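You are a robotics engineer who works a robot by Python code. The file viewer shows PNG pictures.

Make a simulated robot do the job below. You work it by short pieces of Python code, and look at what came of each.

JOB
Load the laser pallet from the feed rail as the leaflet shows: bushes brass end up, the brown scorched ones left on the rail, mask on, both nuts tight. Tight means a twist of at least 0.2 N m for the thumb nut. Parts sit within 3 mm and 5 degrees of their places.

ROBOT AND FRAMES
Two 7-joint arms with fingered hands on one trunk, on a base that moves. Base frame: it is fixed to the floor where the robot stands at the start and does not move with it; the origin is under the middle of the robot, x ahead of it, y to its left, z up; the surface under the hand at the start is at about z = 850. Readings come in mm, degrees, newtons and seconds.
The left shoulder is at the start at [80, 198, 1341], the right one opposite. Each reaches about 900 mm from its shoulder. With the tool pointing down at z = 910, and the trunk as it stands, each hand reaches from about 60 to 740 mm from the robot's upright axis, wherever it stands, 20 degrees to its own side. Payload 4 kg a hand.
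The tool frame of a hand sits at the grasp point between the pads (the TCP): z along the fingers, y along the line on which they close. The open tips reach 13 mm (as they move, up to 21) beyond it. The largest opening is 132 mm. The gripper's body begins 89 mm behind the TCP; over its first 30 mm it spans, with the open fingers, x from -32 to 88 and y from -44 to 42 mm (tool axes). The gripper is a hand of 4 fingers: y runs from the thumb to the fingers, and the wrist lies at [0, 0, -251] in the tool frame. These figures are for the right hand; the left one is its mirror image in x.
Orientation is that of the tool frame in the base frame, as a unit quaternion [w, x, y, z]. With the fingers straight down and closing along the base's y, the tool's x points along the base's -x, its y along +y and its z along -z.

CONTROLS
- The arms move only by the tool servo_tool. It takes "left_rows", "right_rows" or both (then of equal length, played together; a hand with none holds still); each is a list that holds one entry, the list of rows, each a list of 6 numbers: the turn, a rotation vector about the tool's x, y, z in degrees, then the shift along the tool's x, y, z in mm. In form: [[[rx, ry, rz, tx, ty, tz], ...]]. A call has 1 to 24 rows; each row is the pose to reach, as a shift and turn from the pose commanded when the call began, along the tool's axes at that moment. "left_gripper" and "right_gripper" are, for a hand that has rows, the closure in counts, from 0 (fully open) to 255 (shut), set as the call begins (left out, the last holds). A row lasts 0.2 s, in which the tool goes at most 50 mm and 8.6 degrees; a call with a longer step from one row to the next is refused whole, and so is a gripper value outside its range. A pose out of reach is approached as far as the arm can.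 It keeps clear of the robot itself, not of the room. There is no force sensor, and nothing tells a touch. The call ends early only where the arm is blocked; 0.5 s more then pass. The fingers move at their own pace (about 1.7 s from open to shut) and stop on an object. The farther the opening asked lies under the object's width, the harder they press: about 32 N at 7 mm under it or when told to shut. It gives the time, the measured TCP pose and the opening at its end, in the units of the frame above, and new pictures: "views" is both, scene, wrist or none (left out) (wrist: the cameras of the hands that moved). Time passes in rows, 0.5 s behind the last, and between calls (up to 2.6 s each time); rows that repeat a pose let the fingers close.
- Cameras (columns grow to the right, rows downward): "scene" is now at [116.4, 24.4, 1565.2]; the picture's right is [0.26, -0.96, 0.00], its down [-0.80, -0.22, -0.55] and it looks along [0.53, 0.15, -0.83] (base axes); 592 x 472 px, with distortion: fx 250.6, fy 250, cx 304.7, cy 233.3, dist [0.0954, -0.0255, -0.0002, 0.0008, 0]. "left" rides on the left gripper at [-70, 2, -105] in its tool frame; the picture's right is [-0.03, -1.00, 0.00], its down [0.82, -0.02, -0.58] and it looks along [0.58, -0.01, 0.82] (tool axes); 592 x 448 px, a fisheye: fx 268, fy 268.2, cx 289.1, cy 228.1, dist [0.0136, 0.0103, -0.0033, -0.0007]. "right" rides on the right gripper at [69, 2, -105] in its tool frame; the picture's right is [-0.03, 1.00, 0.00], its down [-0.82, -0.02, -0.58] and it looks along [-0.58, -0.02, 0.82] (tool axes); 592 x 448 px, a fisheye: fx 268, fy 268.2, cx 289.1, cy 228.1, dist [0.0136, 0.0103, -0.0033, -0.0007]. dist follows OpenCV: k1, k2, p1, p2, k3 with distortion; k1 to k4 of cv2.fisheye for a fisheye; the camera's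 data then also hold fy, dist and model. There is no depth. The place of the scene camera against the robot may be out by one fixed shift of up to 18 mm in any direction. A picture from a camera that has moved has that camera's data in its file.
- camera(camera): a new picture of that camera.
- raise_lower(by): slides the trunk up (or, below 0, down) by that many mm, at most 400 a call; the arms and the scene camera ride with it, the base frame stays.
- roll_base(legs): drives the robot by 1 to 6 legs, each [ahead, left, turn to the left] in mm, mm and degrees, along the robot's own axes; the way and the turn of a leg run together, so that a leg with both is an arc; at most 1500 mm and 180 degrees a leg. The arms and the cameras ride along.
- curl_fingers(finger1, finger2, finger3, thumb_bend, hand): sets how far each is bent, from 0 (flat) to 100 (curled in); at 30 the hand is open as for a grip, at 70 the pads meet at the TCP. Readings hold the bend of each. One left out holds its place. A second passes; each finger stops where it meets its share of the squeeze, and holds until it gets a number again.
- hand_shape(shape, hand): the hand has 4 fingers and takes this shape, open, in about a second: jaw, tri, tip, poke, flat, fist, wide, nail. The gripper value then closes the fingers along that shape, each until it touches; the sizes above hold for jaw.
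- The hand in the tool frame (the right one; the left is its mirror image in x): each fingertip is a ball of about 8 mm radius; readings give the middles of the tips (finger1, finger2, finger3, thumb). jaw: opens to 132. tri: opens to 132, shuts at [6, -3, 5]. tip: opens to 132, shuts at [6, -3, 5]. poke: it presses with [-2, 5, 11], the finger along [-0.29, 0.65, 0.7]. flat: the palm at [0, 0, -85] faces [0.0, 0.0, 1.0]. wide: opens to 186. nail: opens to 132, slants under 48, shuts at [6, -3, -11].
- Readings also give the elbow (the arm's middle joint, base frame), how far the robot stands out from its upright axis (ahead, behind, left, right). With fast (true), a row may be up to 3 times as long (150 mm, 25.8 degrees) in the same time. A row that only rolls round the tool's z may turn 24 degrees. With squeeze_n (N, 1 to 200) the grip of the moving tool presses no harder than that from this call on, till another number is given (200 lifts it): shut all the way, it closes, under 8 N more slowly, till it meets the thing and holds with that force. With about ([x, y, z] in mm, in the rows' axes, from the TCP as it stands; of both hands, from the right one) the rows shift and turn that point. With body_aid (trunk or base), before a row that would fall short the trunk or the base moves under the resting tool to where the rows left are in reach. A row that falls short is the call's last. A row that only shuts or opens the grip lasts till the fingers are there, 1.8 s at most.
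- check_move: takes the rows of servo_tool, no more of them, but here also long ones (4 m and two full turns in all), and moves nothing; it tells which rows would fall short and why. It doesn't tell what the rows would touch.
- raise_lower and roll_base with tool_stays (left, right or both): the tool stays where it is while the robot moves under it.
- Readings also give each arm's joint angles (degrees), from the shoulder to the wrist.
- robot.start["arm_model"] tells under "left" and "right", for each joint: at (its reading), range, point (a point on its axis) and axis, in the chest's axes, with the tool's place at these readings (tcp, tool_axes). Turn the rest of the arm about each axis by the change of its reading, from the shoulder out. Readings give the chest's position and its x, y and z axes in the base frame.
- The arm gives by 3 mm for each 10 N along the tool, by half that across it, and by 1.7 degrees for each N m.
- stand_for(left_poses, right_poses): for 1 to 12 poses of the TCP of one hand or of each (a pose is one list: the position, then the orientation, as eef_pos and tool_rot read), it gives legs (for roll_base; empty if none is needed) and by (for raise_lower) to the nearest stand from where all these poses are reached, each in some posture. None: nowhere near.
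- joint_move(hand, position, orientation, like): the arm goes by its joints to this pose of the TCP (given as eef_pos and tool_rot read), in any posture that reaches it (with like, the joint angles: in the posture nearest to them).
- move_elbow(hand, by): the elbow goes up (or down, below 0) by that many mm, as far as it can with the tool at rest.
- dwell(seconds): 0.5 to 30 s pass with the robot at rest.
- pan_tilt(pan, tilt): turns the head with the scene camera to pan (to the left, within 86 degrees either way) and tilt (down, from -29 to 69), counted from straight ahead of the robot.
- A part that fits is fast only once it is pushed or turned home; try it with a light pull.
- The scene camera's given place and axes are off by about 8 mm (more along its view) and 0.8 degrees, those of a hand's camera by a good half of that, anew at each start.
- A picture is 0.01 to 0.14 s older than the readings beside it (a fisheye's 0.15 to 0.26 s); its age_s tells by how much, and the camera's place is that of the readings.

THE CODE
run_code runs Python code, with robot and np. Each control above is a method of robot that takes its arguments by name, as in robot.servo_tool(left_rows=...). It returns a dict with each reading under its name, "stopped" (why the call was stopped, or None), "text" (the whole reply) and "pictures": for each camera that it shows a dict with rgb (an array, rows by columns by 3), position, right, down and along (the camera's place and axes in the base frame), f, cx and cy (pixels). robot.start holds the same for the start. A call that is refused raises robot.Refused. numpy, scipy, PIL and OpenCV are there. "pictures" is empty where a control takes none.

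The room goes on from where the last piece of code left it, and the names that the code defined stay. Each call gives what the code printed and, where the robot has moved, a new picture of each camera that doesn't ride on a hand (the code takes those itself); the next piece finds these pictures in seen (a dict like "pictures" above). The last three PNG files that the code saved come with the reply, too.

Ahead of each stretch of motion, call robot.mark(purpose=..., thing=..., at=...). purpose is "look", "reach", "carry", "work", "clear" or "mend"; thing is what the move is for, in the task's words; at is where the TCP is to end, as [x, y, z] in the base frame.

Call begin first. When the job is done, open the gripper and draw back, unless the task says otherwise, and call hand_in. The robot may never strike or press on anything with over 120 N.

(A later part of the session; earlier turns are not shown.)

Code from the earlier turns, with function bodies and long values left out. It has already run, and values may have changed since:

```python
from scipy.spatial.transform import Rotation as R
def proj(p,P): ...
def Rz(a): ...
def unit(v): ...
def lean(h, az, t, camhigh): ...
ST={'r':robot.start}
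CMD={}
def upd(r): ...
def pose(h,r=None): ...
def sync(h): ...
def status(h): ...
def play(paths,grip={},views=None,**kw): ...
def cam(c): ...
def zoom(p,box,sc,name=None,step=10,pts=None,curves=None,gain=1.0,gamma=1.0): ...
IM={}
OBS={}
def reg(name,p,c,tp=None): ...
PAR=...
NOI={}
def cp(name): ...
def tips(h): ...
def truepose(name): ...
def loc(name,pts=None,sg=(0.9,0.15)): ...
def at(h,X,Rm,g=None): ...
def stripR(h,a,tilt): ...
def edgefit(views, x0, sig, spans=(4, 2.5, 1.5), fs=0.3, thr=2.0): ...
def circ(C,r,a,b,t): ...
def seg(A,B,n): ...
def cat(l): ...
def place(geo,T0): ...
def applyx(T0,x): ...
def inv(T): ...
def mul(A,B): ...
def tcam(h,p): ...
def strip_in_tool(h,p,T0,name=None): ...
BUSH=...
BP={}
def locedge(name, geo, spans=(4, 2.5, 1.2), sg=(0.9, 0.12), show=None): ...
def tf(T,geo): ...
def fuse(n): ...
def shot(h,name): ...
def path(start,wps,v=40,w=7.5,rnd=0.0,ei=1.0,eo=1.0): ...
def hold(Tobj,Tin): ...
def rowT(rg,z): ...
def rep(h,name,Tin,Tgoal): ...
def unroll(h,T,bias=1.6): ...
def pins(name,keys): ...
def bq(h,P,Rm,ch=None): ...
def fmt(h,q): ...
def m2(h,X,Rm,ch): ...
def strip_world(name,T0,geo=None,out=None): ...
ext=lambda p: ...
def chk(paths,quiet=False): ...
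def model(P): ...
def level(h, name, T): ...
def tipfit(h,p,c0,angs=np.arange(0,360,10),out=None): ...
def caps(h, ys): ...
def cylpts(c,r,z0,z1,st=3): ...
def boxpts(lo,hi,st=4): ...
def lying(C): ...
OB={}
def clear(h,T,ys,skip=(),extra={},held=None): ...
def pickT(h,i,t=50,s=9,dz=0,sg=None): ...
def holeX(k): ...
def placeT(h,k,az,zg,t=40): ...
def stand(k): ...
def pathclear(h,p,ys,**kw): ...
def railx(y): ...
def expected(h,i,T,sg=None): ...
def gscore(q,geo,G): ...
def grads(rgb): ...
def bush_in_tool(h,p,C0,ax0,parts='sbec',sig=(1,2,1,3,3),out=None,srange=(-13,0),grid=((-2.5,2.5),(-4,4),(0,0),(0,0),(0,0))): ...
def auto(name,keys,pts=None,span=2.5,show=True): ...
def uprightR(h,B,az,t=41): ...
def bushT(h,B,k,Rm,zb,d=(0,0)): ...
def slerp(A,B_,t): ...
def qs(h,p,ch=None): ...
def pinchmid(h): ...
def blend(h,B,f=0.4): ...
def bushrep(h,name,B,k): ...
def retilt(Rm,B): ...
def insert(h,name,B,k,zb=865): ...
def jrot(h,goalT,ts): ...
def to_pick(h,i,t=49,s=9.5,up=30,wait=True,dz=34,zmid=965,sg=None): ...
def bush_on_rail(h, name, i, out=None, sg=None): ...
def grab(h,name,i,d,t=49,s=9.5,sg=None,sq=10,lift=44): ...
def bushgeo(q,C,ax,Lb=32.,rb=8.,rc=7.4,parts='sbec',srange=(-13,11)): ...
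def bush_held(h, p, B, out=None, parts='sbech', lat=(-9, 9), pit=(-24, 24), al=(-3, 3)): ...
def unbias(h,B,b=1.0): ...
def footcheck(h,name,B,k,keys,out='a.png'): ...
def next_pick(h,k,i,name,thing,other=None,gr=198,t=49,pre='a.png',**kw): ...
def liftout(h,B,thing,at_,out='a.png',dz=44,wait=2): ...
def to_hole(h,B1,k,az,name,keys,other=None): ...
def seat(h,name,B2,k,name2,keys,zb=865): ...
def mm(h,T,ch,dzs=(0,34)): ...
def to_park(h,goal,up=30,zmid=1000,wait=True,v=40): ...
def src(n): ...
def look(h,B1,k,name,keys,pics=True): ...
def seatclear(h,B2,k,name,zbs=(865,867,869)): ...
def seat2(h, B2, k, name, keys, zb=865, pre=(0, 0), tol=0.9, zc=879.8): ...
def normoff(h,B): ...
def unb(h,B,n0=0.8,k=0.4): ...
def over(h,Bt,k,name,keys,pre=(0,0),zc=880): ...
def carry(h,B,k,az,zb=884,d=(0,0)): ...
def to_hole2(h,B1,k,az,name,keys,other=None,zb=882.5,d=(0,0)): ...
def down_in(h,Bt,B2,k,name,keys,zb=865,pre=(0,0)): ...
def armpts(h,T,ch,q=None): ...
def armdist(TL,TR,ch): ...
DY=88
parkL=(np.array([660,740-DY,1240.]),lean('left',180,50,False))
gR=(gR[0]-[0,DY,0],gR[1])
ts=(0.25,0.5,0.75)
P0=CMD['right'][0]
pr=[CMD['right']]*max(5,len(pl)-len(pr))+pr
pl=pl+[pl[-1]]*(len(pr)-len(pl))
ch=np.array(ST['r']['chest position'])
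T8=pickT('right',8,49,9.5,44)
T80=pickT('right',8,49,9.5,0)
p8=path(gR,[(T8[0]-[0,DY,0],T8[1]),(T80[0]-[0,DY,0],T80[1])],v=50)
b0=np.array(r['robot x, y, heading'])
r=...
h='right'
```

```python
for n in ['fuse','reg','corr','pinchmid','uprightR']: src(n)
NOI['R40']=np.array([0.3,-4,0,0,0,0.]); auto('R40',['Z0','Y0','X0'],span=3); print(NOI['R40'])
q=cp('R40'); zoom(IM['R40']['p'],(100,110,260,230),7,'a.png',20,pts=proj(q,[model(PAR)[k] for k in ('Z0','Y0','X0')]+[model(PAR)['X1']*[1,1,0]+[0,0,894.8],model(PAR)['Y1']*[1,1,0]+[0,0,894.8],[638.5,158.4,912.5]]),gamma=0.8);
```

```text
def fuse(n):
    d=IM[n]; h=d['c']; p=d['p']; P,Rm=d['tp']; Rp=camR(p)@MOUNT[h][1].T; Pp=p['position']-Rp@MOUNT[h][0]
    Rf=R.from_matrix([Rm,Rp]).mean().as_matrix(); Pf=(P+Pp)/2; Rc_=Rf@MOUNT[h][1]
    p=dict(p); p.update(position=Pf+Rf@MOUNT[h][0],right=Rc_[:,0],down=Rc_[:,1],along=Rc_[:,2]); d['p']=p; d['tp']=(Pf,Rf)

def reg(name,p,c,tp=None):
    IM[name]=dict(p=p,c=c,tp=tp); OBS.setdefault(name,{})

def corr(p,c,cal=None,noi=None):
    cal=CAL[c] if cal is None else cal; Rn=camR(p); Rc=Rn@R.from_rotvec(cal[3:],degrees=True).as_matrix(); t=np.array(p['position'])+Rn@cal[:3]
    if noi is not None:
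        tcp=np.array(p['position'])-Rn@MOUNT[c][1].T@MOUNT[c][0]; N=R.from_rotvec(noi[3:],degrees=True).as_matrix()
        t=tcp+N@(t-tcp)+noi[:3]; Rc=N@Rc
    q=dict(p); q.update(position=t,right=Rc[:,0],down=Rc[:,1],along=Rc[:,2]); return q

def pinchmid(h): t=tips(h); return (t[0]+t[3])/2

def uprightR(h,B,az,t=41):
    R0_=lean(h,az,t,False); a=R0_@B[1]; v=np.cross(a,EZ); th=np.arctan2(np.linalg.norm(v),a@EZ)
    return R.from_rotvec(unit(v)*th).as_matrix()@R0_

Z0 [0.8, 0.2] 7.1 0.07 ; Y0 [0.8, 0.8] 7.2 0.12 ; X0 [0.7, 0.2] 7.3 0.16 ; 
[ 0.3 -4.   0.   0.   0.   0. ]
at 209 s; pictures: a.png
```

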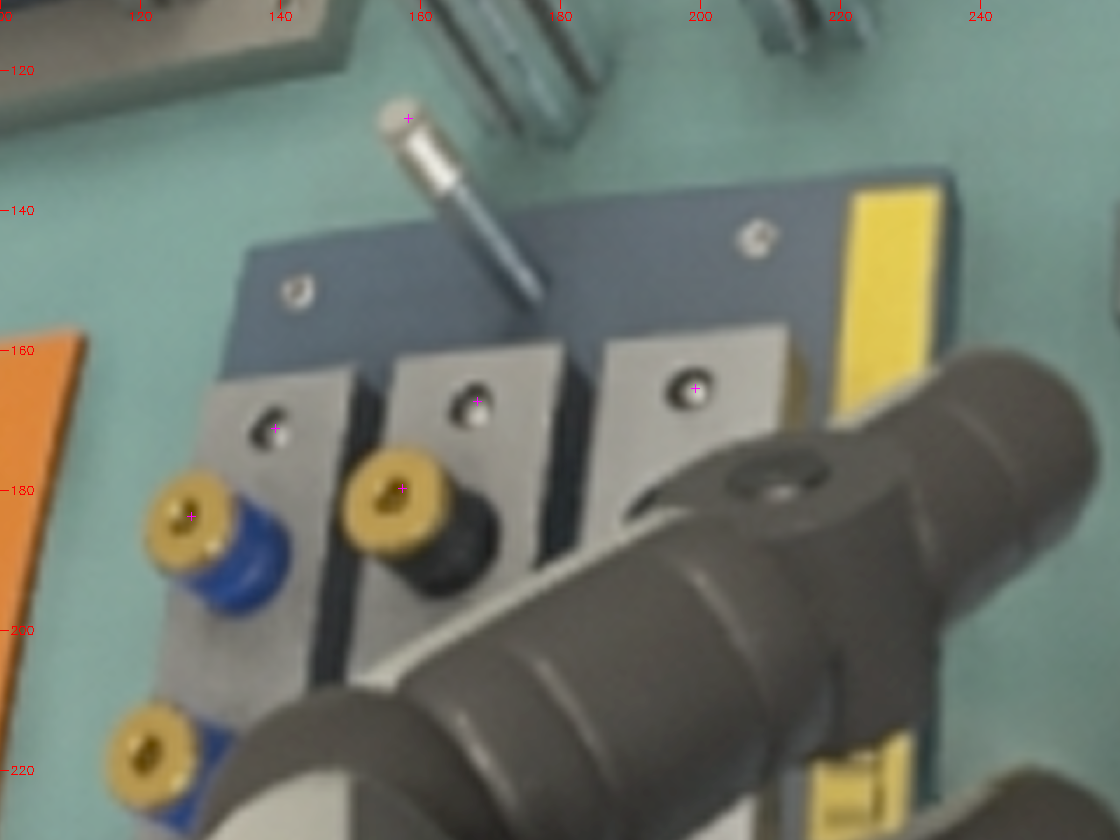

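```python
FO=np.array([0.3,4.2,0.])
def shot(h,name):
    p=cam(h); OBS.pop(name,None); NOI.pop(name,None); reg(name,p,h,pose(h)); fuse(name); d=IM[name]
    d['tp']=(d['tp'][0]-FO,d['tp'][1]); d['p']['position']=d['p']['position']-FO; return d['p']
def sync(h): P,Rm=pose(h); CMD[h]=(P-FO,Rm)
def status(h):
    r=ST['r']; P,Rm=pose(h); P=P-FO; e=P-CMD[h][0]
    print(h,'t',r['time_s'],'P',P,'err',e,'rot err',R.from_matrix(Rm@CMD[h][1].T).as_rotvec(degrees=True).round(2),'gap',r[h+'_finger_gap'],'q',np.array(r[h+'_joint angles']),'stopped',r['stopped'])
sync('left')
h='right'; shot(h,'R40'); d=bush_on_rail(h,'R40',13)
def grab(h,name,i,d,t=49,s=9.5,sg=None,sq=12):
    CMD[h]=truepose(name); sgn=sg or BUSH[i][1]; off=np.array([d[0],d[1]-sgn*d[2]*0.27,0])
    a=pickT(h,i,t,s,13,sg); b=pickT(h,i,t,s,0,sg); w=[]
    if CMD[h][0][2]>a[0][2]+40: w=[(a[0]+off+[0,0,24],a[1],24)]
    p=path(CMD[h],w+[(a[0]+off,a[1],13),(b[0]+off,b[1],7)],rnd=0.4,eo=1.6)
    play({h:p},squeeze_n=sq)
    r=upd(robot.curl_fingers(finger1=70,thumb_bend=65,hand=h)); print(tips(h)[[0,3]].tolist(),r[h+'_bend'],r[h+'_finger_gap'])
    B=bush_in_tool(h,cam(h),*expected(h,i,(b[0],b[1]),sg),sig=(2,2,.7,1,1),grid=((-3,3),(-3,3),(0,0),(0,0),(0,0)))
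    return B
B=grab(h,'R40',13,d); del OB['b13']
B1=liftout(h,B,'black bush to middle strip hole 4',holeX('Y4')+[0,0,890])
```

```text
bush in tool [-43.47, 2.95, 70.86] shift(lat,along,norm) tilt(lat,pitch) [0.68, -0.33, -3.2, -0.06, -0.04] {'n': 57, 'N': 59, 'med': 0.21, 'inl': 0.93, 'sd': [0.07, 0.3, 0.9, 0.19, 0.2]}
bush offset [-0.68, -0.32, -3.2] true-cmd [0.7, -4.1, -0.8]
right t 211.7 P [513.6 268.2 890.3] err [-0.1 -2.3 -0.4] rot err [ 0.2  0.1 -0.1] gap 31.1 q [-37.4 -16.4  49.3  50.4  80.4 147.1 -27.8] stopped None
[[18.1, 13.0, 6.9], [19.2, -16.9, 5.7]] [66.0, 61.0, 61.0, 65.0] 15.1
bush in tool [23.28, -1.37, 12.11] shift(lat,along,norm) tilt(lat,pitch) [-1.3, 1.8, 0.4, -0.03, 0.58] {'n': 37, 'N': 59, 'med': 0.11, 'inl': 0.95, 'sd': [0.08, 0.25, 0.44, 0.32, 0.54]}
right t 215.0 P [512.2 268.2 931.6] err [-1.5 -2.3 -3.1] rot err [ 0.4  0.1 -0.1] gap 12.6 q [-37.4 -22.8  61.8  48.6  73.  154.6 -37.2] stopped None
[[17.9, 9.3, 6.0], [20.8, -18.4, 6.1]] 12.6
held bush [26.0, -4.6, 14.7] pinch at 11.1 x [-0.43, -3.91, -2.17, -1.91, -8.5] angle to tool z 48.9 lat -1.9 {'n': 48, 'N': 69, 'med': 0.21, 'inl': 0.85, 'sd': [0.13, 0.39, 0.72, 0.42, 0.86]}
at 215 s; pictures: scene, a.png
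```

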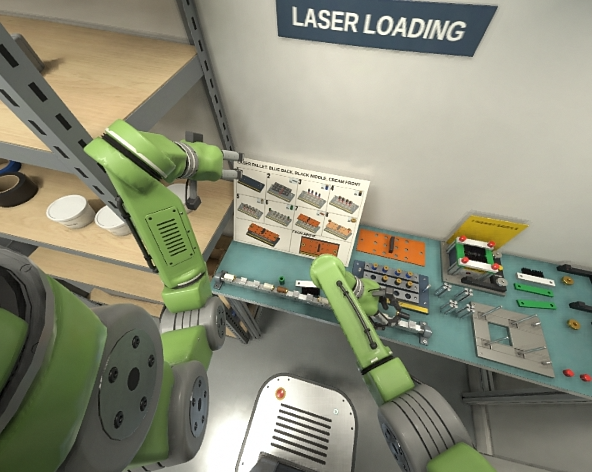

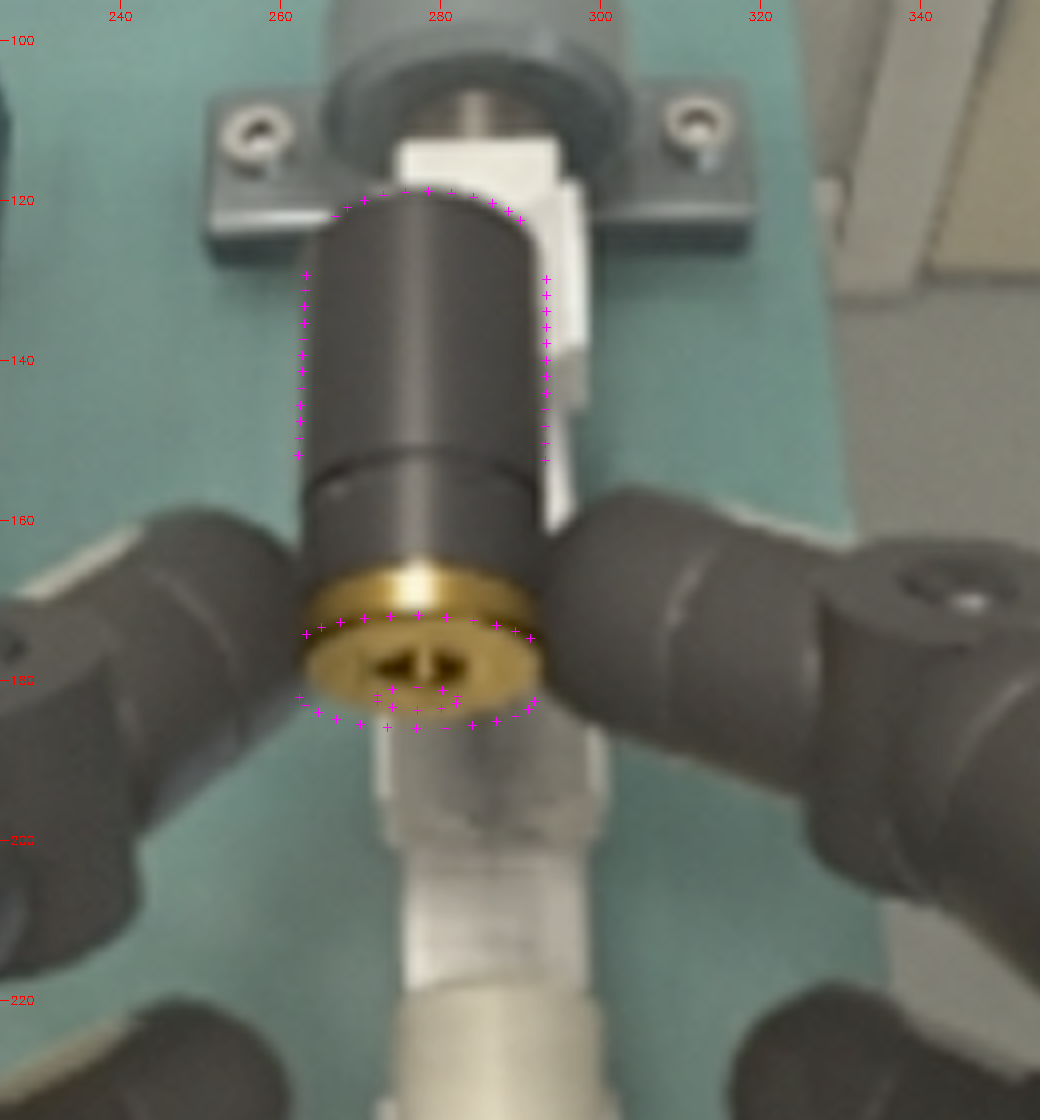

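```python
h='right'
pp=shot(h,'R41'); print(tips(h))
ax=unit(np.array([-0.62,0,-0.78])); Bg=(pinchmid(h)-ax*12,ax)
B1=bush_held(h,pp,Bg,'a.png',lat=(-6,6),pit=(-8,8),al=(-2,2)); print(normoff(h,B1))
```

```text
[[ 17.9   9.3   6. ]
 [-18.1  22.7   4.8]
 [-17.4 -22.4   4.2]
 [ 20.8 -18.4   6.1]]
held bush [26.5, -4.5, 16.1] pinch at 12.3 x [-0.09, -0.31, -1.05, -0.58, -1.87] angle to tool z 40.4 lat -0.6 {'n': 68, 'N': 69, 'med': 0.17, 'inl': 0.99, 'sd': [0.06, 0.18, 0.33, 0.21, 0.31]}
(1.044592652052319, 0.8582499043404893)
at 215 s; pictures: a.png
```

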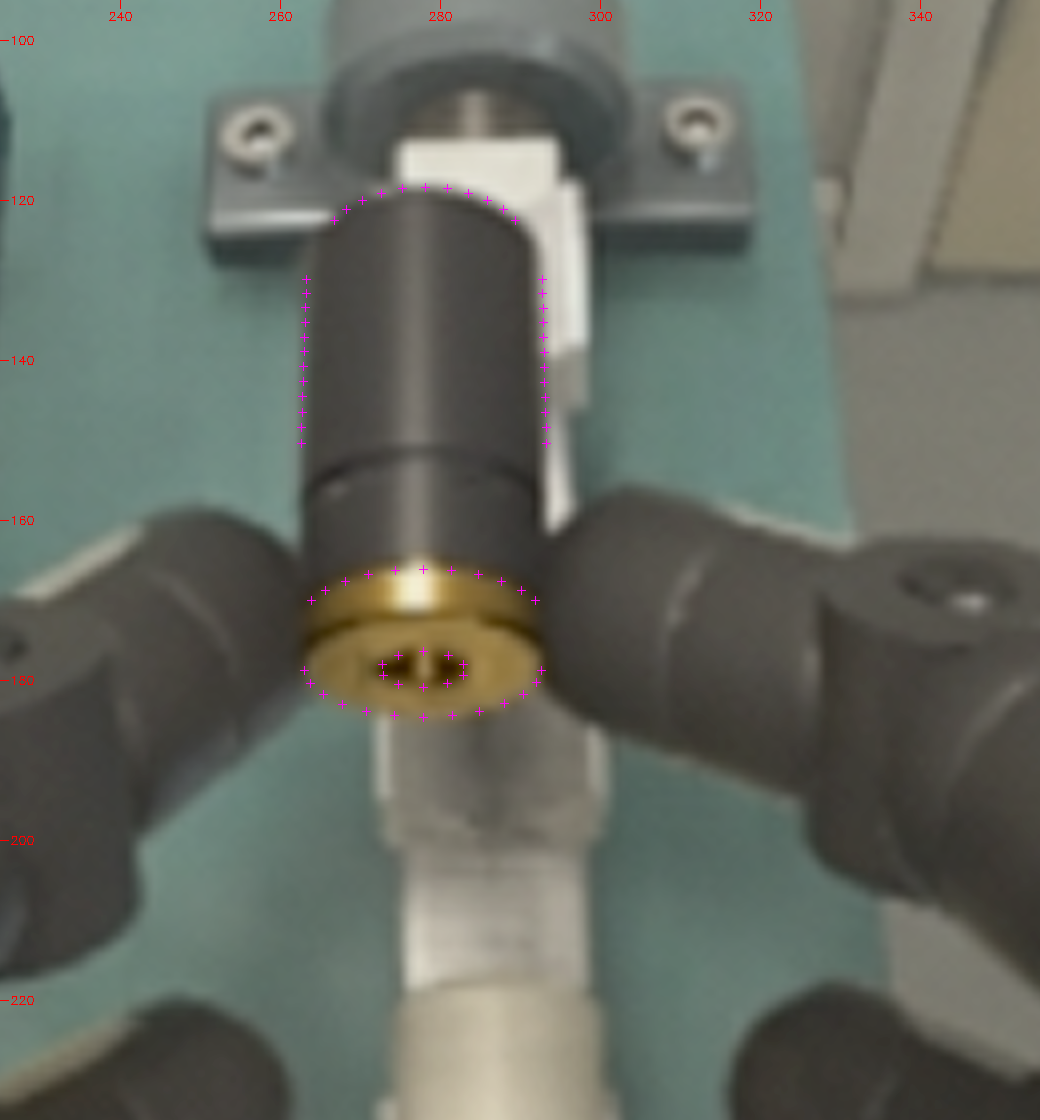

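```python
KEYS=['Z2','Z3','Z4','Z5','Y5','X5']
B2=to_hole2('right',B1,'Y4',135,'R42',KEYS,d=(0.5,1.5),zb=884)
```

```text
margins [17, 19, 18, 22, 21, 24, 24, 27, 27, 30, 33, 33, 36, 39, 39, 42, 45, 48, 50, 45, 44, 44, 44] q5 [83, 83, 84, 89, 93, 97, 103, 106] q7 [-20, 0, 19, 44, 69, 93, 120, 127]
least clearance (6.0, 'b12', 'f22') row 1 of 23
right t 219.6 P [650.1 311.2 928.9] err [-1.2 -1.2 -0.1] rot err [-0.   0.2  0.4] gap 12.5 q [-31.6  -0.7  12.9  91.2 104.4 112.1 123.7] stopped None
[[17.9, 9.3, 6.0], [20.8, -18.4, 6.1]] 12.5
held bush [28.3, -2.5, 16.5] pinch at 13.9 x [0.35, -1.63, -0.39, -6.35, -1.99] angle to tool z 42.3 lat -6.9 {'n': 61, 'N': 69, 'med': 0.21, 'inl': 0.8, 'sd': [0.07, 0.22, 0.41, 0.22, 0.45]}
Z2 [-0.7, -4.4] 16.6 0.1 ; Z3 [-0.8, -4.4] 16.8 0.08 ; Z4 [-0.6, -1.1] 17.3 0.32 BAD; Z5 [-0.6, 1.5] 6.8 0.23 BAD; Y5 [2.1, 2.0] 6.8 0.27 BAD; X5 [0.5, 0.7] 7.9 0.18 BAD; 
loc R42 [1.03, 3.65, -0.51, -0.02, -0.01, -0.03] rms 0.09
norm 0.4 bush foot [642.4 321.6 881.4] off [2.34, 6.77] tilt [-2.8, -5.9] true-cmd [0.3, 1.8, -1.0]
at 220 s; pictures: scene, b.png, c.png
```

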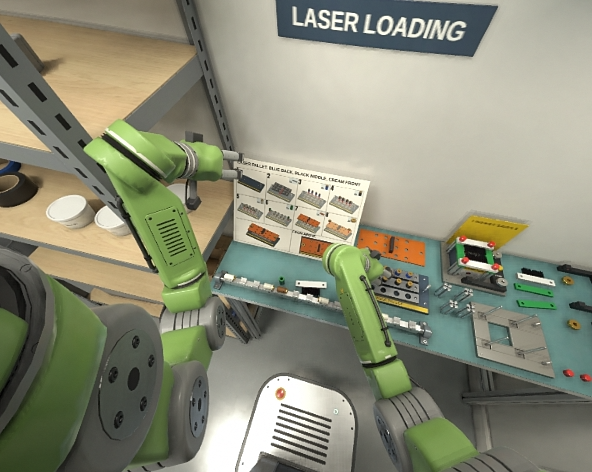

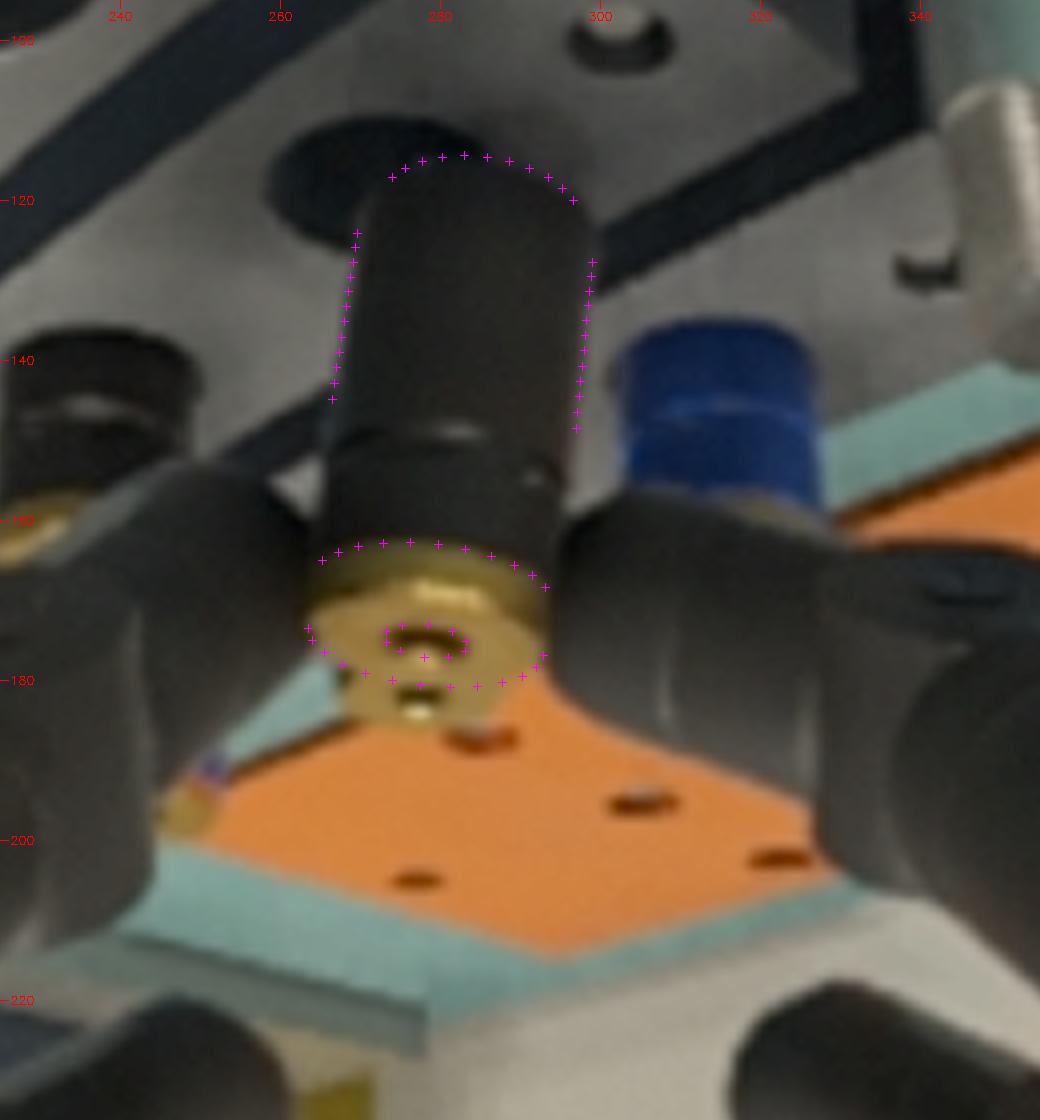

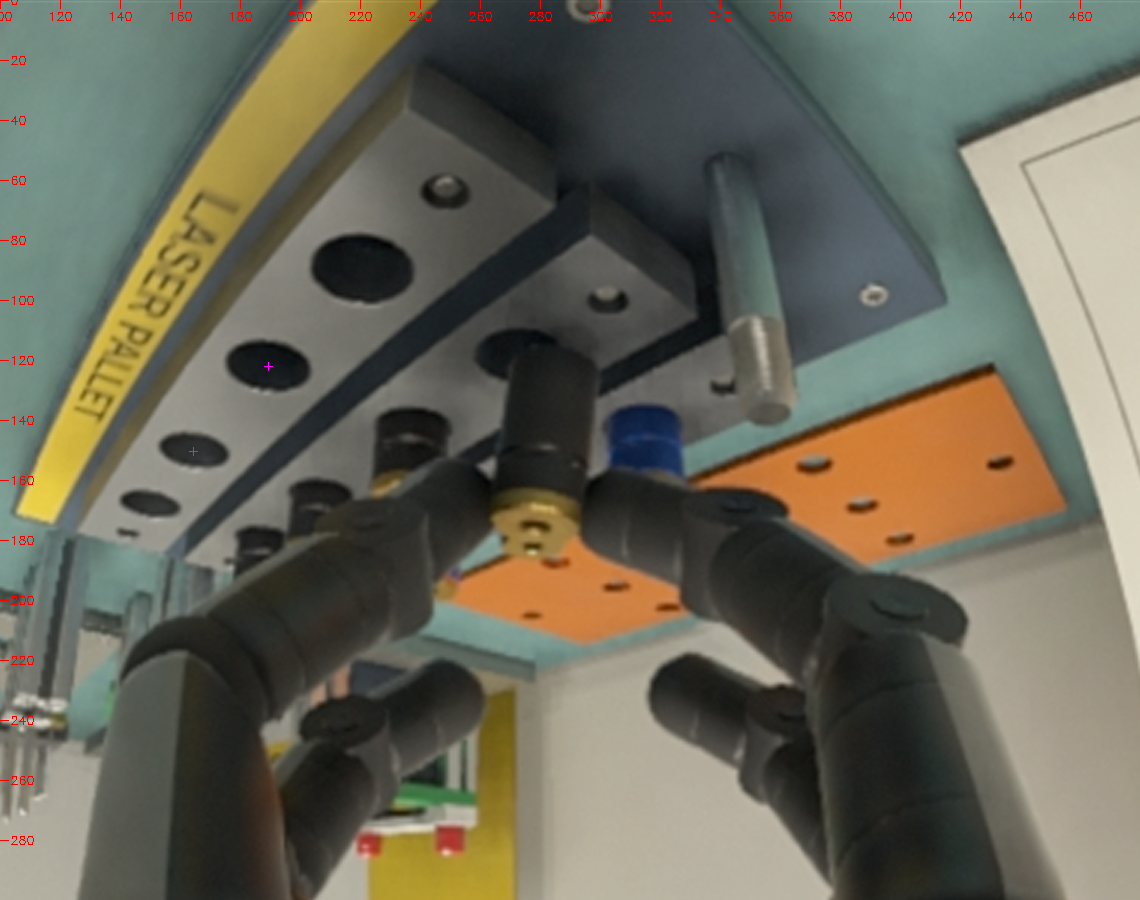

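```python
B5=look(h,B2,'Y4','R43',KEYS,pics=False); seatclear(h,B5,'Y4','R43')
```

```text
held bush [28.3, -2.5, 16.7] pinch at 14.0 x [0.36, -0.06, -0.47, -0.03, 0.39] angle to tool z 42.0 lat -7.0 {'n': 60, 'N': 69, 'med': 0.22, 'inl': 0.85, 'sd': [0.07, 0.2, 0.39, 0.22, 0.37]}
Z2 [-0.7, -4.4] 16.6 0.1 ; Z3 [-0.8, -4.4] 16.8 0.08 ; Z4 [-0.9, -4.4] 16.9 0.06 ; Z5 [1.0, 1.0] 7.5 0.37 BAD; Y5 [2.3, 1.9] 7.0 0.27 BAD; X5 [2.5, -0.3] 7.8 0.26 BAD; 
loc R43 [0.89, 4.29, -0.02, 0.01, -0.0, -0.08] rms 0.06
norm 0.5 bush foot [642.5 322.1 881.9] off [2.39, 7.3] tilt [-3.1, -5.6] true-cmd [0.2, 2.4, -0.5]
865 (3.6, 'tL', 'f11') (7.0, 'tL', 'f11')
867 (4.1, 'tL', 'f11') (7.3, 'tL', 'f11')
869 (4.8, 'tL', 'f11') (7.7, 'tL', 'f11')
at 220 s; pictures: none, as the robot has not moved
```

```python
FO=np.array([0,0,0.])
CMD['left']=(CMD['left'][0]+[0.3,2,0],CMD['left'][1])
pp=shot(h,'R44'); auto('R44',KEYS,span=2.5); loc('R44',sg=(2,.15))
Bt=unb(h,((B2[0]+B5[0])/2,unit(B2[1]+B5[1])),n0=0.6)
nm,off=over(h,Bt,'Y4','R44',KEYS,zc=880.3)
B6=bush_held(h,IM[nm]['p'],B5,'b.png',lat=(-3,3),pit=(-4,4),al=(-1.5,1.5)); print(normoff(h,B6)); bushrep(h,nm,unb(h,B6,n0=0.6),'Y4')
```

```text
Z2 [-0.4, -0.2] 16.6 0.12 ; Z3 [-0.5, -0.2] 16.8 0.05 ; Z4 [-0.6, -0.2] 17.0 0.05 ; Z5 [-0.6, -0.3] 7.0 0.1 ; Y5 [-0.8, 0.4] 7.0 0.1 ; X5 [-0.5, -0.3] 6.8 0.13 ; 
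loc R44 [0.57, 0.06, -0.01, 0.01, -0.03, -0.08] rms 0.25
bush foot [642.2 322.3 882. ] off [2.15, 7.49] tilt [-3.0, -5.8] true-cmd [0.2, 2.4, -0.5]
right t 220.9 P [653.2 312.9 926.5] err [ 1.5  0.9 -0.3] rot err [ 0.5 -0.3  0. ] gap 12.5 q [-32.7   2.1  12.6  86.4  99.3 115.6 120.3] stopped None
loc R44o [-0.28, -0.04, -0.72, -0.11, 0.02, -0.03] rms 0.25
bush foot [641.4 315.5 878.9] off [1.37, 0.76] tilt [-0.3, -0.5] true-cmd [1.1, 0.4, -1.3]
held bush [28.6, -2.4, 16.2] pinch at 13.9 x [0.36, 0.13, -0.14, -0.39, -1.1] angle to tool z 43.1 lat -7.3 {'n': 63, 'N': 69, 'med': 0.19, 'inl': 0.86, 'sd': [0.06, 0.16, 0.31, 0.2, 0.35]}
(0.14042827097139993, 0.8749505360844403)
bush foot [641.2 316.1 878.9] off [1.1, 1.32] tilt [0.0, -1.4] true-cmd [1.1, 0.4, -1.3]
at 221 s; pictures: scene, b.png
```

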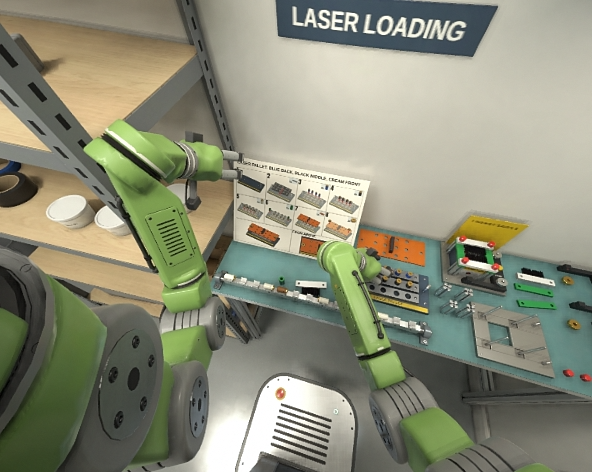

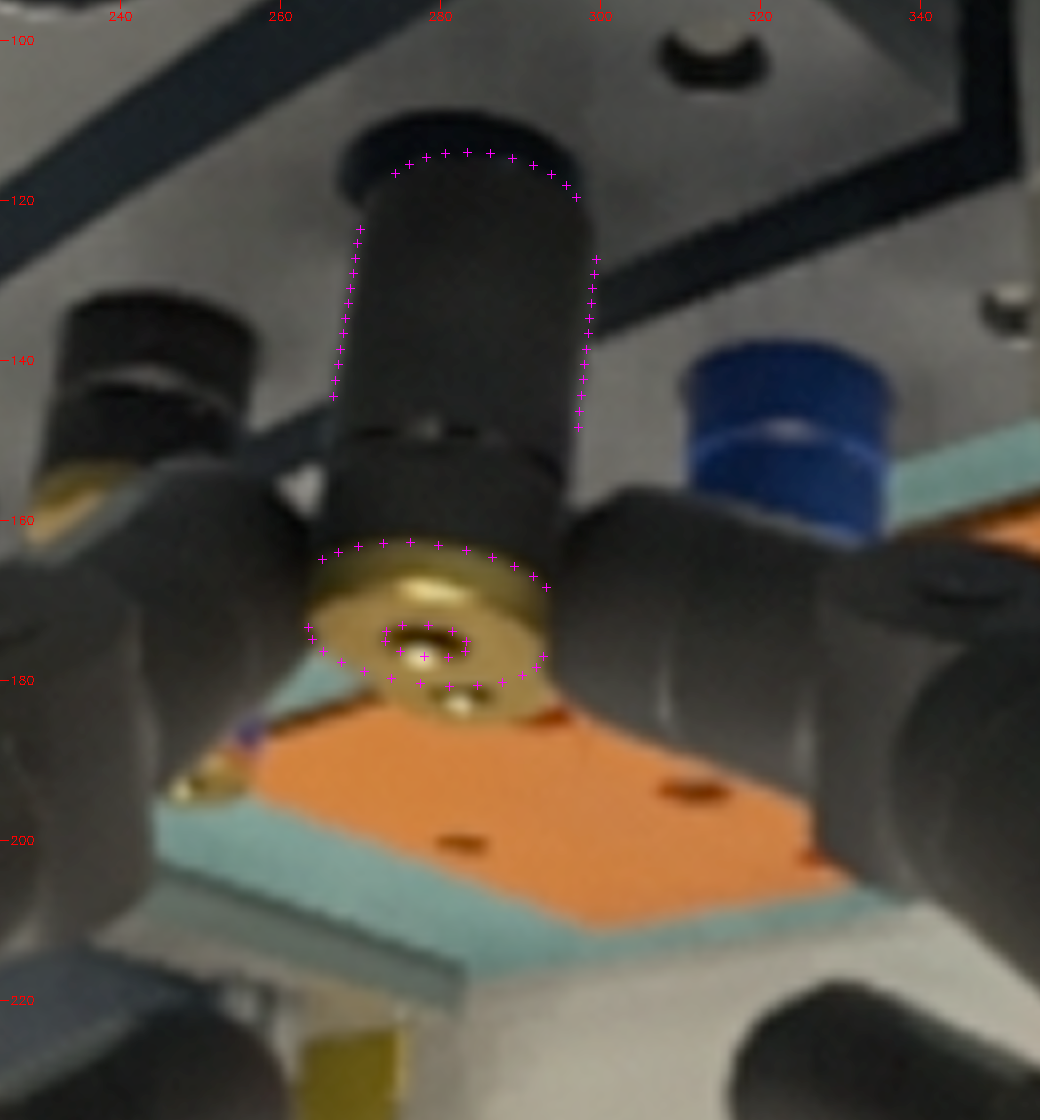

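```python
Bt=unb(h,((B6[0]+B5[0])/2,unit(B6[1]+B5[1])),n0=0.6)
down_in(h,Bt,B6,'Y4',nm,KEYS,zb=865.5,pre=(0.45,0.2))
```

```text
bush foot [641.4 315.8 878.9] off [1.28, 1.0] tilt [-0.2, -0.9] true-cmd [1.1, 0.4, -1.3]
right t 222.5 P [652.2 312.5 913.9] err [0.  0.2 1.8] rot err [-0.1  0.1 -0. ] gap 12.5 q [-33.1   2.9  11.1  84.4  99.5 113.8 122.8] stopped None
loc R44os [-1.02, 0.8, 0.24, -0.0, -0.65, -0.17] rms 1.75
bush foot [639.5 315.2 867.2] off [-0.54, 0.41] tilt [-0.6, 0.1] true-cmd [-1.5, 0.3, 1.8]
at 223 s; pictures: scene, a.png
```

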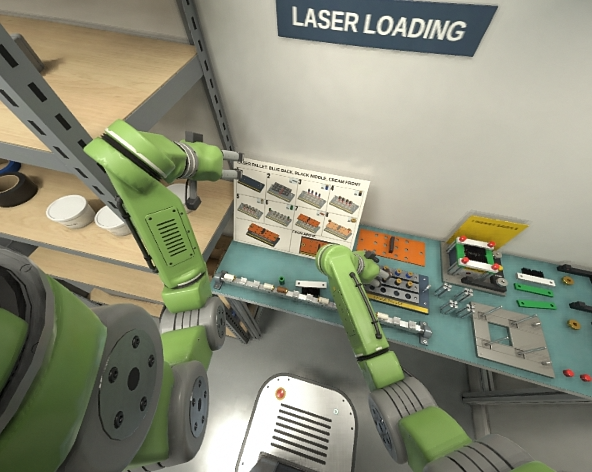

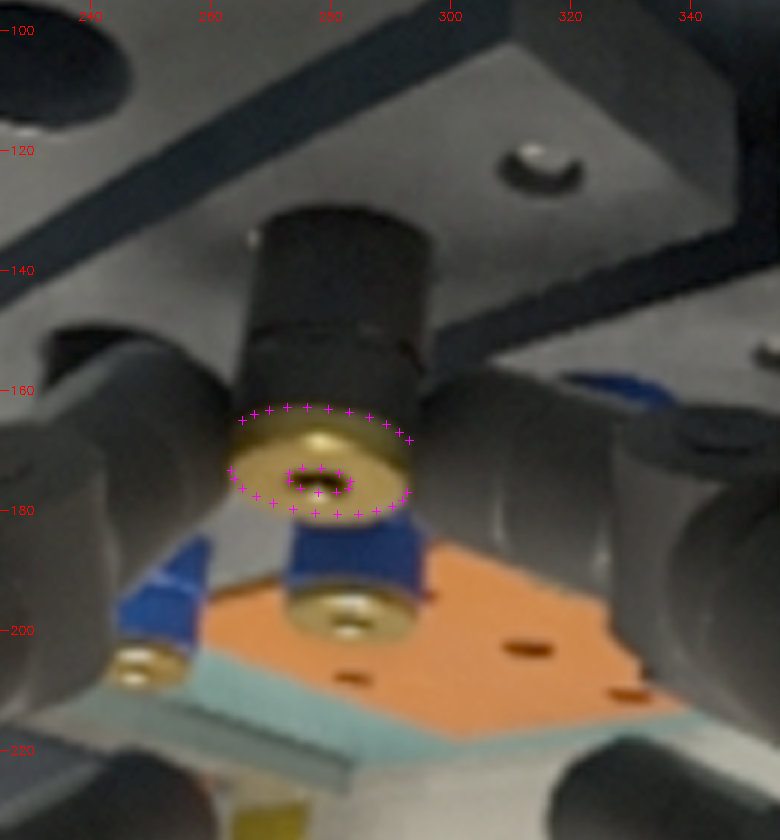

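```python
h='right'
CMD[h]=IM['R44os']['tp']; OB['Y4']=stand('Y4')
for k,ex in (('Z1',{}),('Z2',{'Z1':stand('Z1')}),('Z2',{}),('Z1',{'Z2':stand('Z2')})):
    for az in (125,135,145):
        T=placeT(h,k,az,868+16+10,35); print(k,list(ex),az,clear(h,T,[13,23,23,16],extra=ex),clear(h,T,[23]*4,extra=ex))
d=next_pick(h,'Y4',12,'R45','cream bush')
```

```text
Z1 [] 125 (6.2, 'Y2', 'f11') (3.3, 'Y2', 'f12')
Z1 [] 135 (8.6, 'Y2', 'f11') (5.0, 'Y2', 'f12')
Z1 [] 145 (10.3, 'stripZ', 'th2') (8.3, 'Y2', 'f12')
Z2 ['Z1'] 125 (8.3, 'Y3', 'f11') (4.9, 'Y3', 'f11')
Z2 ['Z1'] 135 (10.0, 'Z1', 'th2') (6.3, 'Y3', 'f11')
Z2 ['Z1'] 145 (7.4, 'Z1', 'th2') (4.7, 'Z1', 'th2')
Z2 [] 125 (8.3, 'Y3', 'f11') (4.9, 'Y3', 'f11')
Z2 [] 135 (10.0, 'Y3', 'f11') (6.3, 'Y3', 'f11')
Z2 [] 145 (10.3, 'stripZ', 'th2') (9.9, 'Y3', 'f11')
Z1 ['Z2'] 125 (6.2, 'Y2', 'f11') (3.3, 'Y2', 'f12')
Z1 ['Z2'] 135 (4.6, 'Z2', 'f12') (5.0, 'Y2', 'f12')
Z1 ['Z2'] 145 (1.8, 'Z2', 'f12') (0.8, 'Z2', 'f12')
margins [46, 47, 48, 46, 44, 41, 38, 34, 31, 32, 28, 28, 25, 23, 22, 19, 19, 15, 16, 15, 14, 16, 17, 17, 17, 17] q5 [100, 97, 92, 89, 85, 85, 81, 84, 84] q7 [124, 115, 88, 64, 40, 20, -5, -19, -20]
least clearance (8.1, 'b11', 'f32') row 22 of 24
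right t 228.2 P [513.9 312.3 925.6] err [-0.8 -0.1  0.9] rot err [-0.1  0.3 -0.4] gap 28.6 q [-42.  -15.2  60.7  38.1  74.5 156.3 -31.8] stopped None
bush in tool [-2.24, -0.91, 37.1] shift(lat,along,norm) tilt(lat,pitch) [-0.29, -0.56, -0.08, -2.08, 0.01] {'n': 45, 'N': 59, 'med': 0.19, 'inl': 0.89, 'sd': [0.08, 0.15, 0.33, 0.43, 0.19]}
bush offset [-0.04, -0.56, -0.08] true-cmd [-0.5, -0.1, 1.2]
at 228 s; pictures: scene, a.png
```

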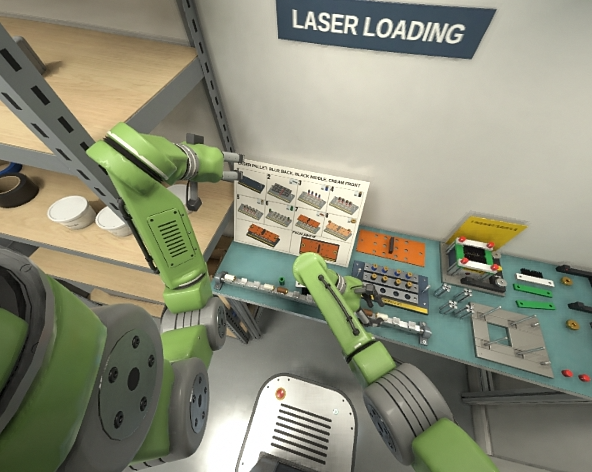

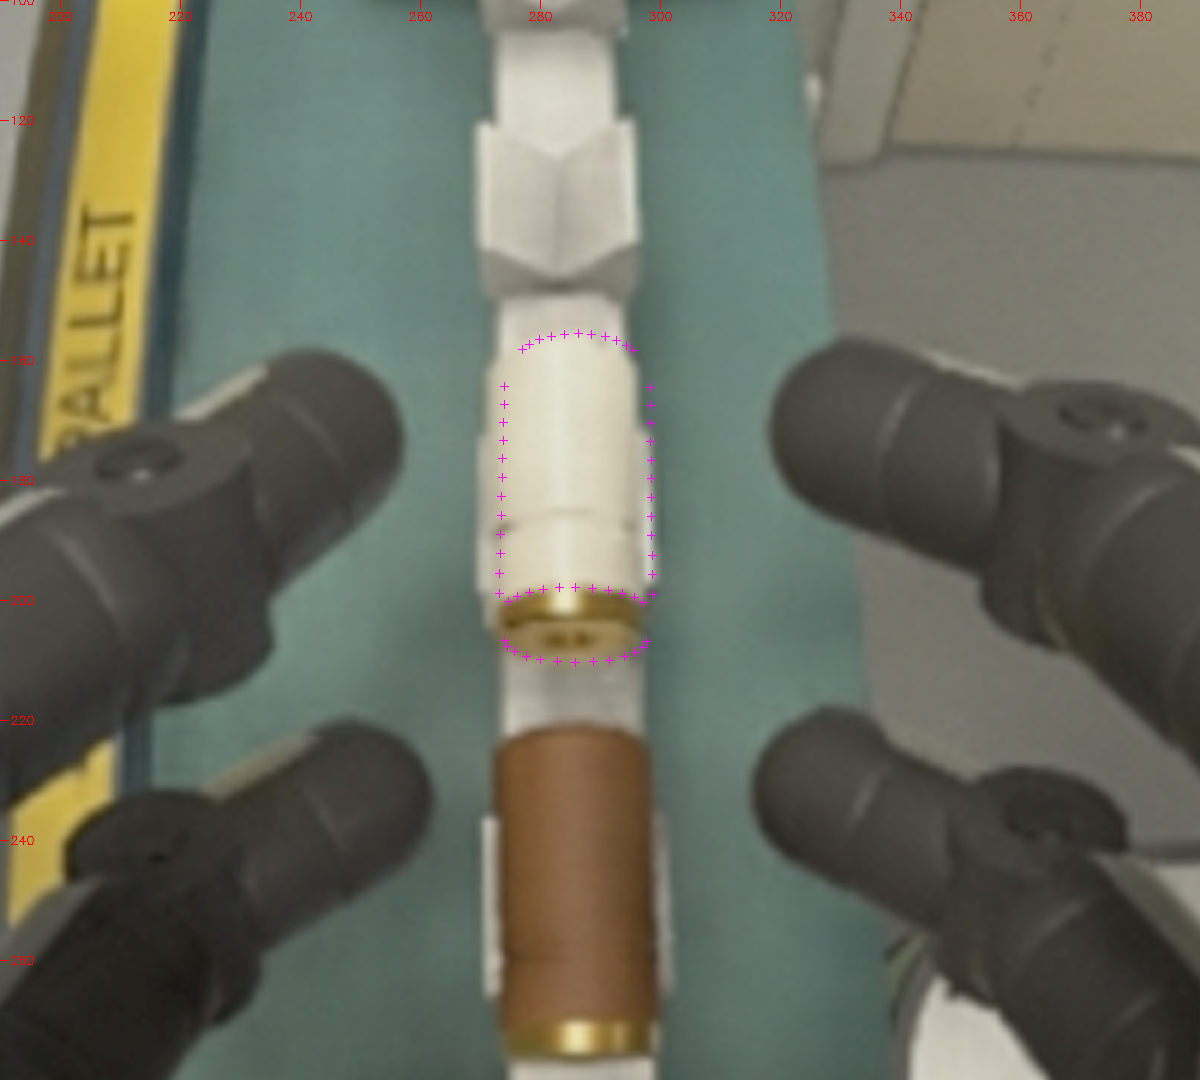

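```python
d=np.array([0.45,-0.56,0]); B=grab(h,'R45',12,d,s=9); del OB['b12']
Bg=(pinchmid(h)-B[1]*9.8,B[1])
B1=liftout(h,Bg,'cream bush to front strip hole 1',holeX('Z1')+[0,0,890]); print(normoff(h,B1))
```

```text
right t 229.6 P [516.6 312.5 890.4] err [ 1.4  1.1 -0.3] rot err [-0.3 -0.2  0.1] gap 28.6 q [-42.   -9.8  48.3  42.4  81.2 149.  -23.9] stopped None
[[18.4, 16.4, 7.5], [18.8, -16.7, 5.9]] [65.0, 61.0, 61.0, 65.0] 17.5
bush in tool [25.02, 1.05, 13.87] shift(lat,along,norm) tilt(lat,pitch) [1.12, -1.17, 0.47, -0.02, 0.04] {'n': 50, 'N': 59, 'med': 0.19, 'inl': 0.9, 'sd': [0.06, 0.17, 0.33, 0.22, 0.32]}
right t 232.4 P [514.9 314.  932.8] err [-0.3  2.6 -1.9] rot err [-0.1 -0.1  0.2] gap 13.3 q [-42.2 -16.6  63.5  36.9  75.3 155.1 -31. ] stopped None
[[18.1, 11.6, 6.0], [18.8, -16.7, 5.9]] 13.3
held bush [28.9, -1.5, 12.4] pinch at 11.7 x [0.7, -1.25, 4.15, -1.92, 2.29] angle to tool z 38.7 lat -1.9 {'n': 45, 'N': 69, 'med': 0.17, 'inl': 0.87, 'sd': [0.07, 0.26, 0.53, 0.24, 0.55]}
(-4.147040082397165, 0.8389201311744067)
at 232 s; pictures: scene, a.png
```

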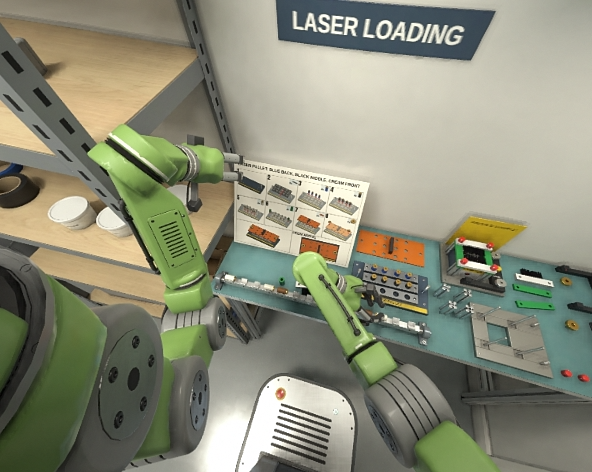

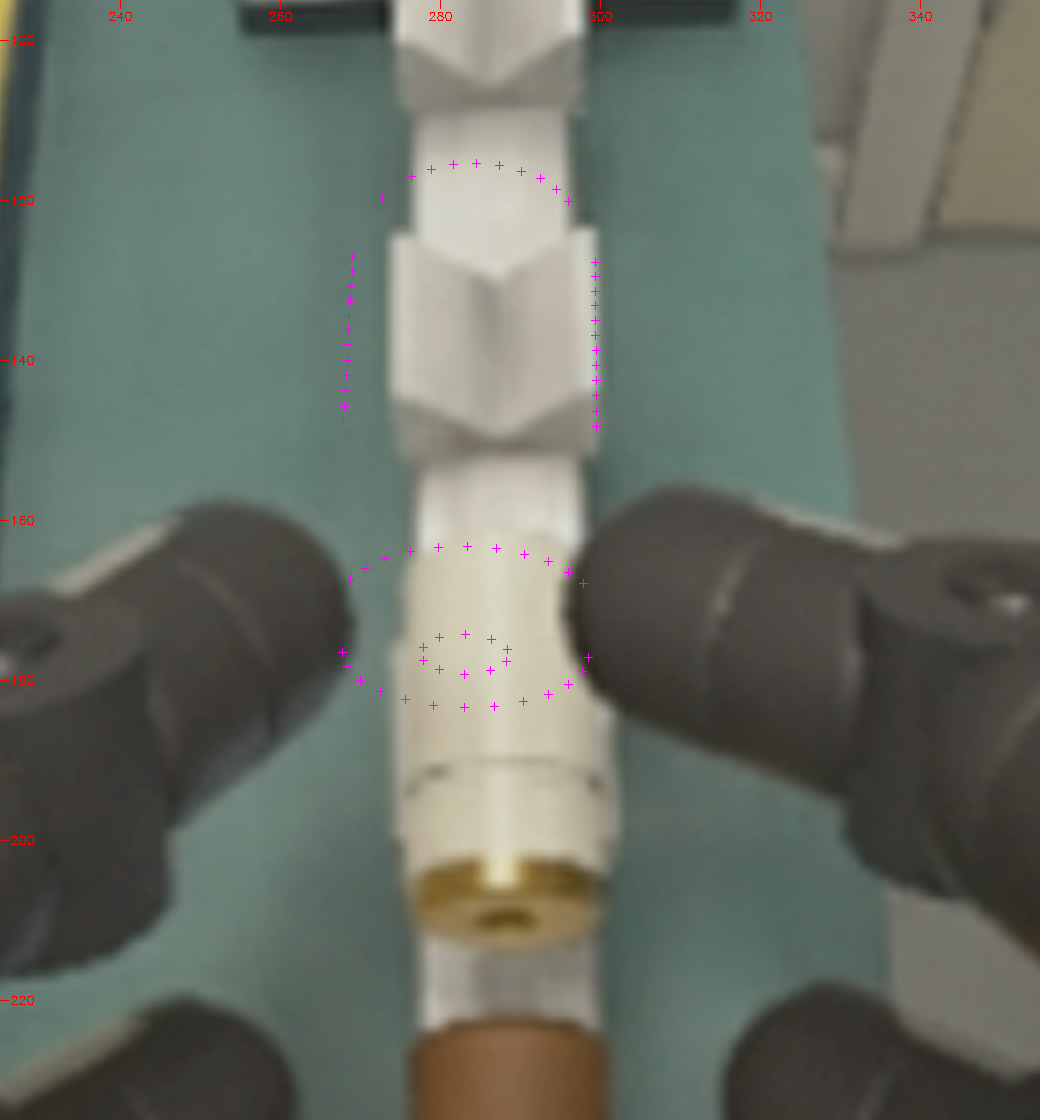

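```python
h='right'
def ring_on_rail(h,name,i,out=None):
    T=truepose(name); C0,ax=expected(h,i,T)
    C,a=bush_in_tool(h,IM[name]['p'],C0,ax,parts='bch',sig=(2,2,.1,.1,.1),grid=((-3,3),(-3,3),(0,0),(0,0),(0,0)))
    d=T[0]+T[1]@C-BP[i]; print('bush offset',d.round(2).tolist(),'true-cmd',(T[0]-CMD[h][0]).round(1).tolist())
    if out: q=tcam(h,IM[name]['p']); zoom(q,(190,100,390,280),6,out,20,pts=proj(q,bushgeo(q,C,a,parts='bch')[0]),gamma=0.8)
    return d
def grab(h,name,i,d,t=49,s=9.5,sg=None,sq=12,gr=None):
    CMD[h]=truepose(name); sgn=sg or BUSH[i][1]; off=np.array([d[0],d[1]-sgn*d[2]*0.27,0])
    a=pickT(h,i,t,s,13,sg); b=pickT(h,i,t,s,0,sg); w=[]
    if CMD[h][0][2]>a[0][2]+40: w=[(a[0]+off+[0,0,24],a[1],24)]
    p=path(CMD[h],w+[(a[0]+off,a[1],13),(b[0]+off,b[1],7)],rnd=0.4,eo=1.6)
    play({h:p},grip={h:gr} if gr else {},squeeze_n=sq)
    r=upd(robot.curl_fingers(finger1=71,thumb_bend=66,hand=h)); print(tips(h)[[0,3]].tolist(),r[h+'_bend'],r[h+'_finger_gap'])
    pp=cam(h); B=bush_in_tool(h,pp,*expected(h,i,(b[0],b[1]),sg),parts='bch',sig=(2,2,.3,.5,.5),grid=((-3,3),(-3,3),(0,0),(0,0),(0,0)),out='b.png')
    return B
shot(h,'R46'); d=ring_on_rail(h,'R46',12,'a.png')
robot.mark(purpose='mend',thing='cream bush that the pinch missed',at=[float(v) for v in pickT(h,12,49)[0]])
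B=grab(h,'R46',12,d,s=9.3,gr=198)
```

```text
bush in tool [-7.47, 0.11, 41.53] shift(lat,along,norm) tilt(lat,pitch) [-0.23, 0.98, -0.01, 0.0, -0.03] {'n': 32, 'N': 34, 'med': 0.18, 'inl': 0.94, 'sd': [0.09, 0.06, 0.1, 0.1, 0.1]}
bush offset [0.24, 0.98, -0.0] true-cmd [-0.2, 2.3, -1.8]
right t 233.8 P [515.7 312.8 891.5] err [ 0.8 -0.4  0.8] rot err [ 0.1  0.  -0.1] gap 28.4 q [-41.9 -10.3  49.7  40.9  82.7 147.7 -22.5] stopped None
[[17.7, 14.3, 6.0], [19.2, -14.2, 4.0]] [65.0, 61.0, 61.0, 65.0] 14.1
bush in tool [23.59, 0.53, 13.09] shift(lat,along,norm) tilt(lat,pitch) [0.61, 0.66, -0.09, 0.06, 0.09] {'n': 32, 'N': 34, 'med': 0.2, 'inl': 0.91, 'sd': [0.1, 0.14, 0.31, 0.43, 0.39]}
at 235 s; pictures: scene, a.png, b.png
```

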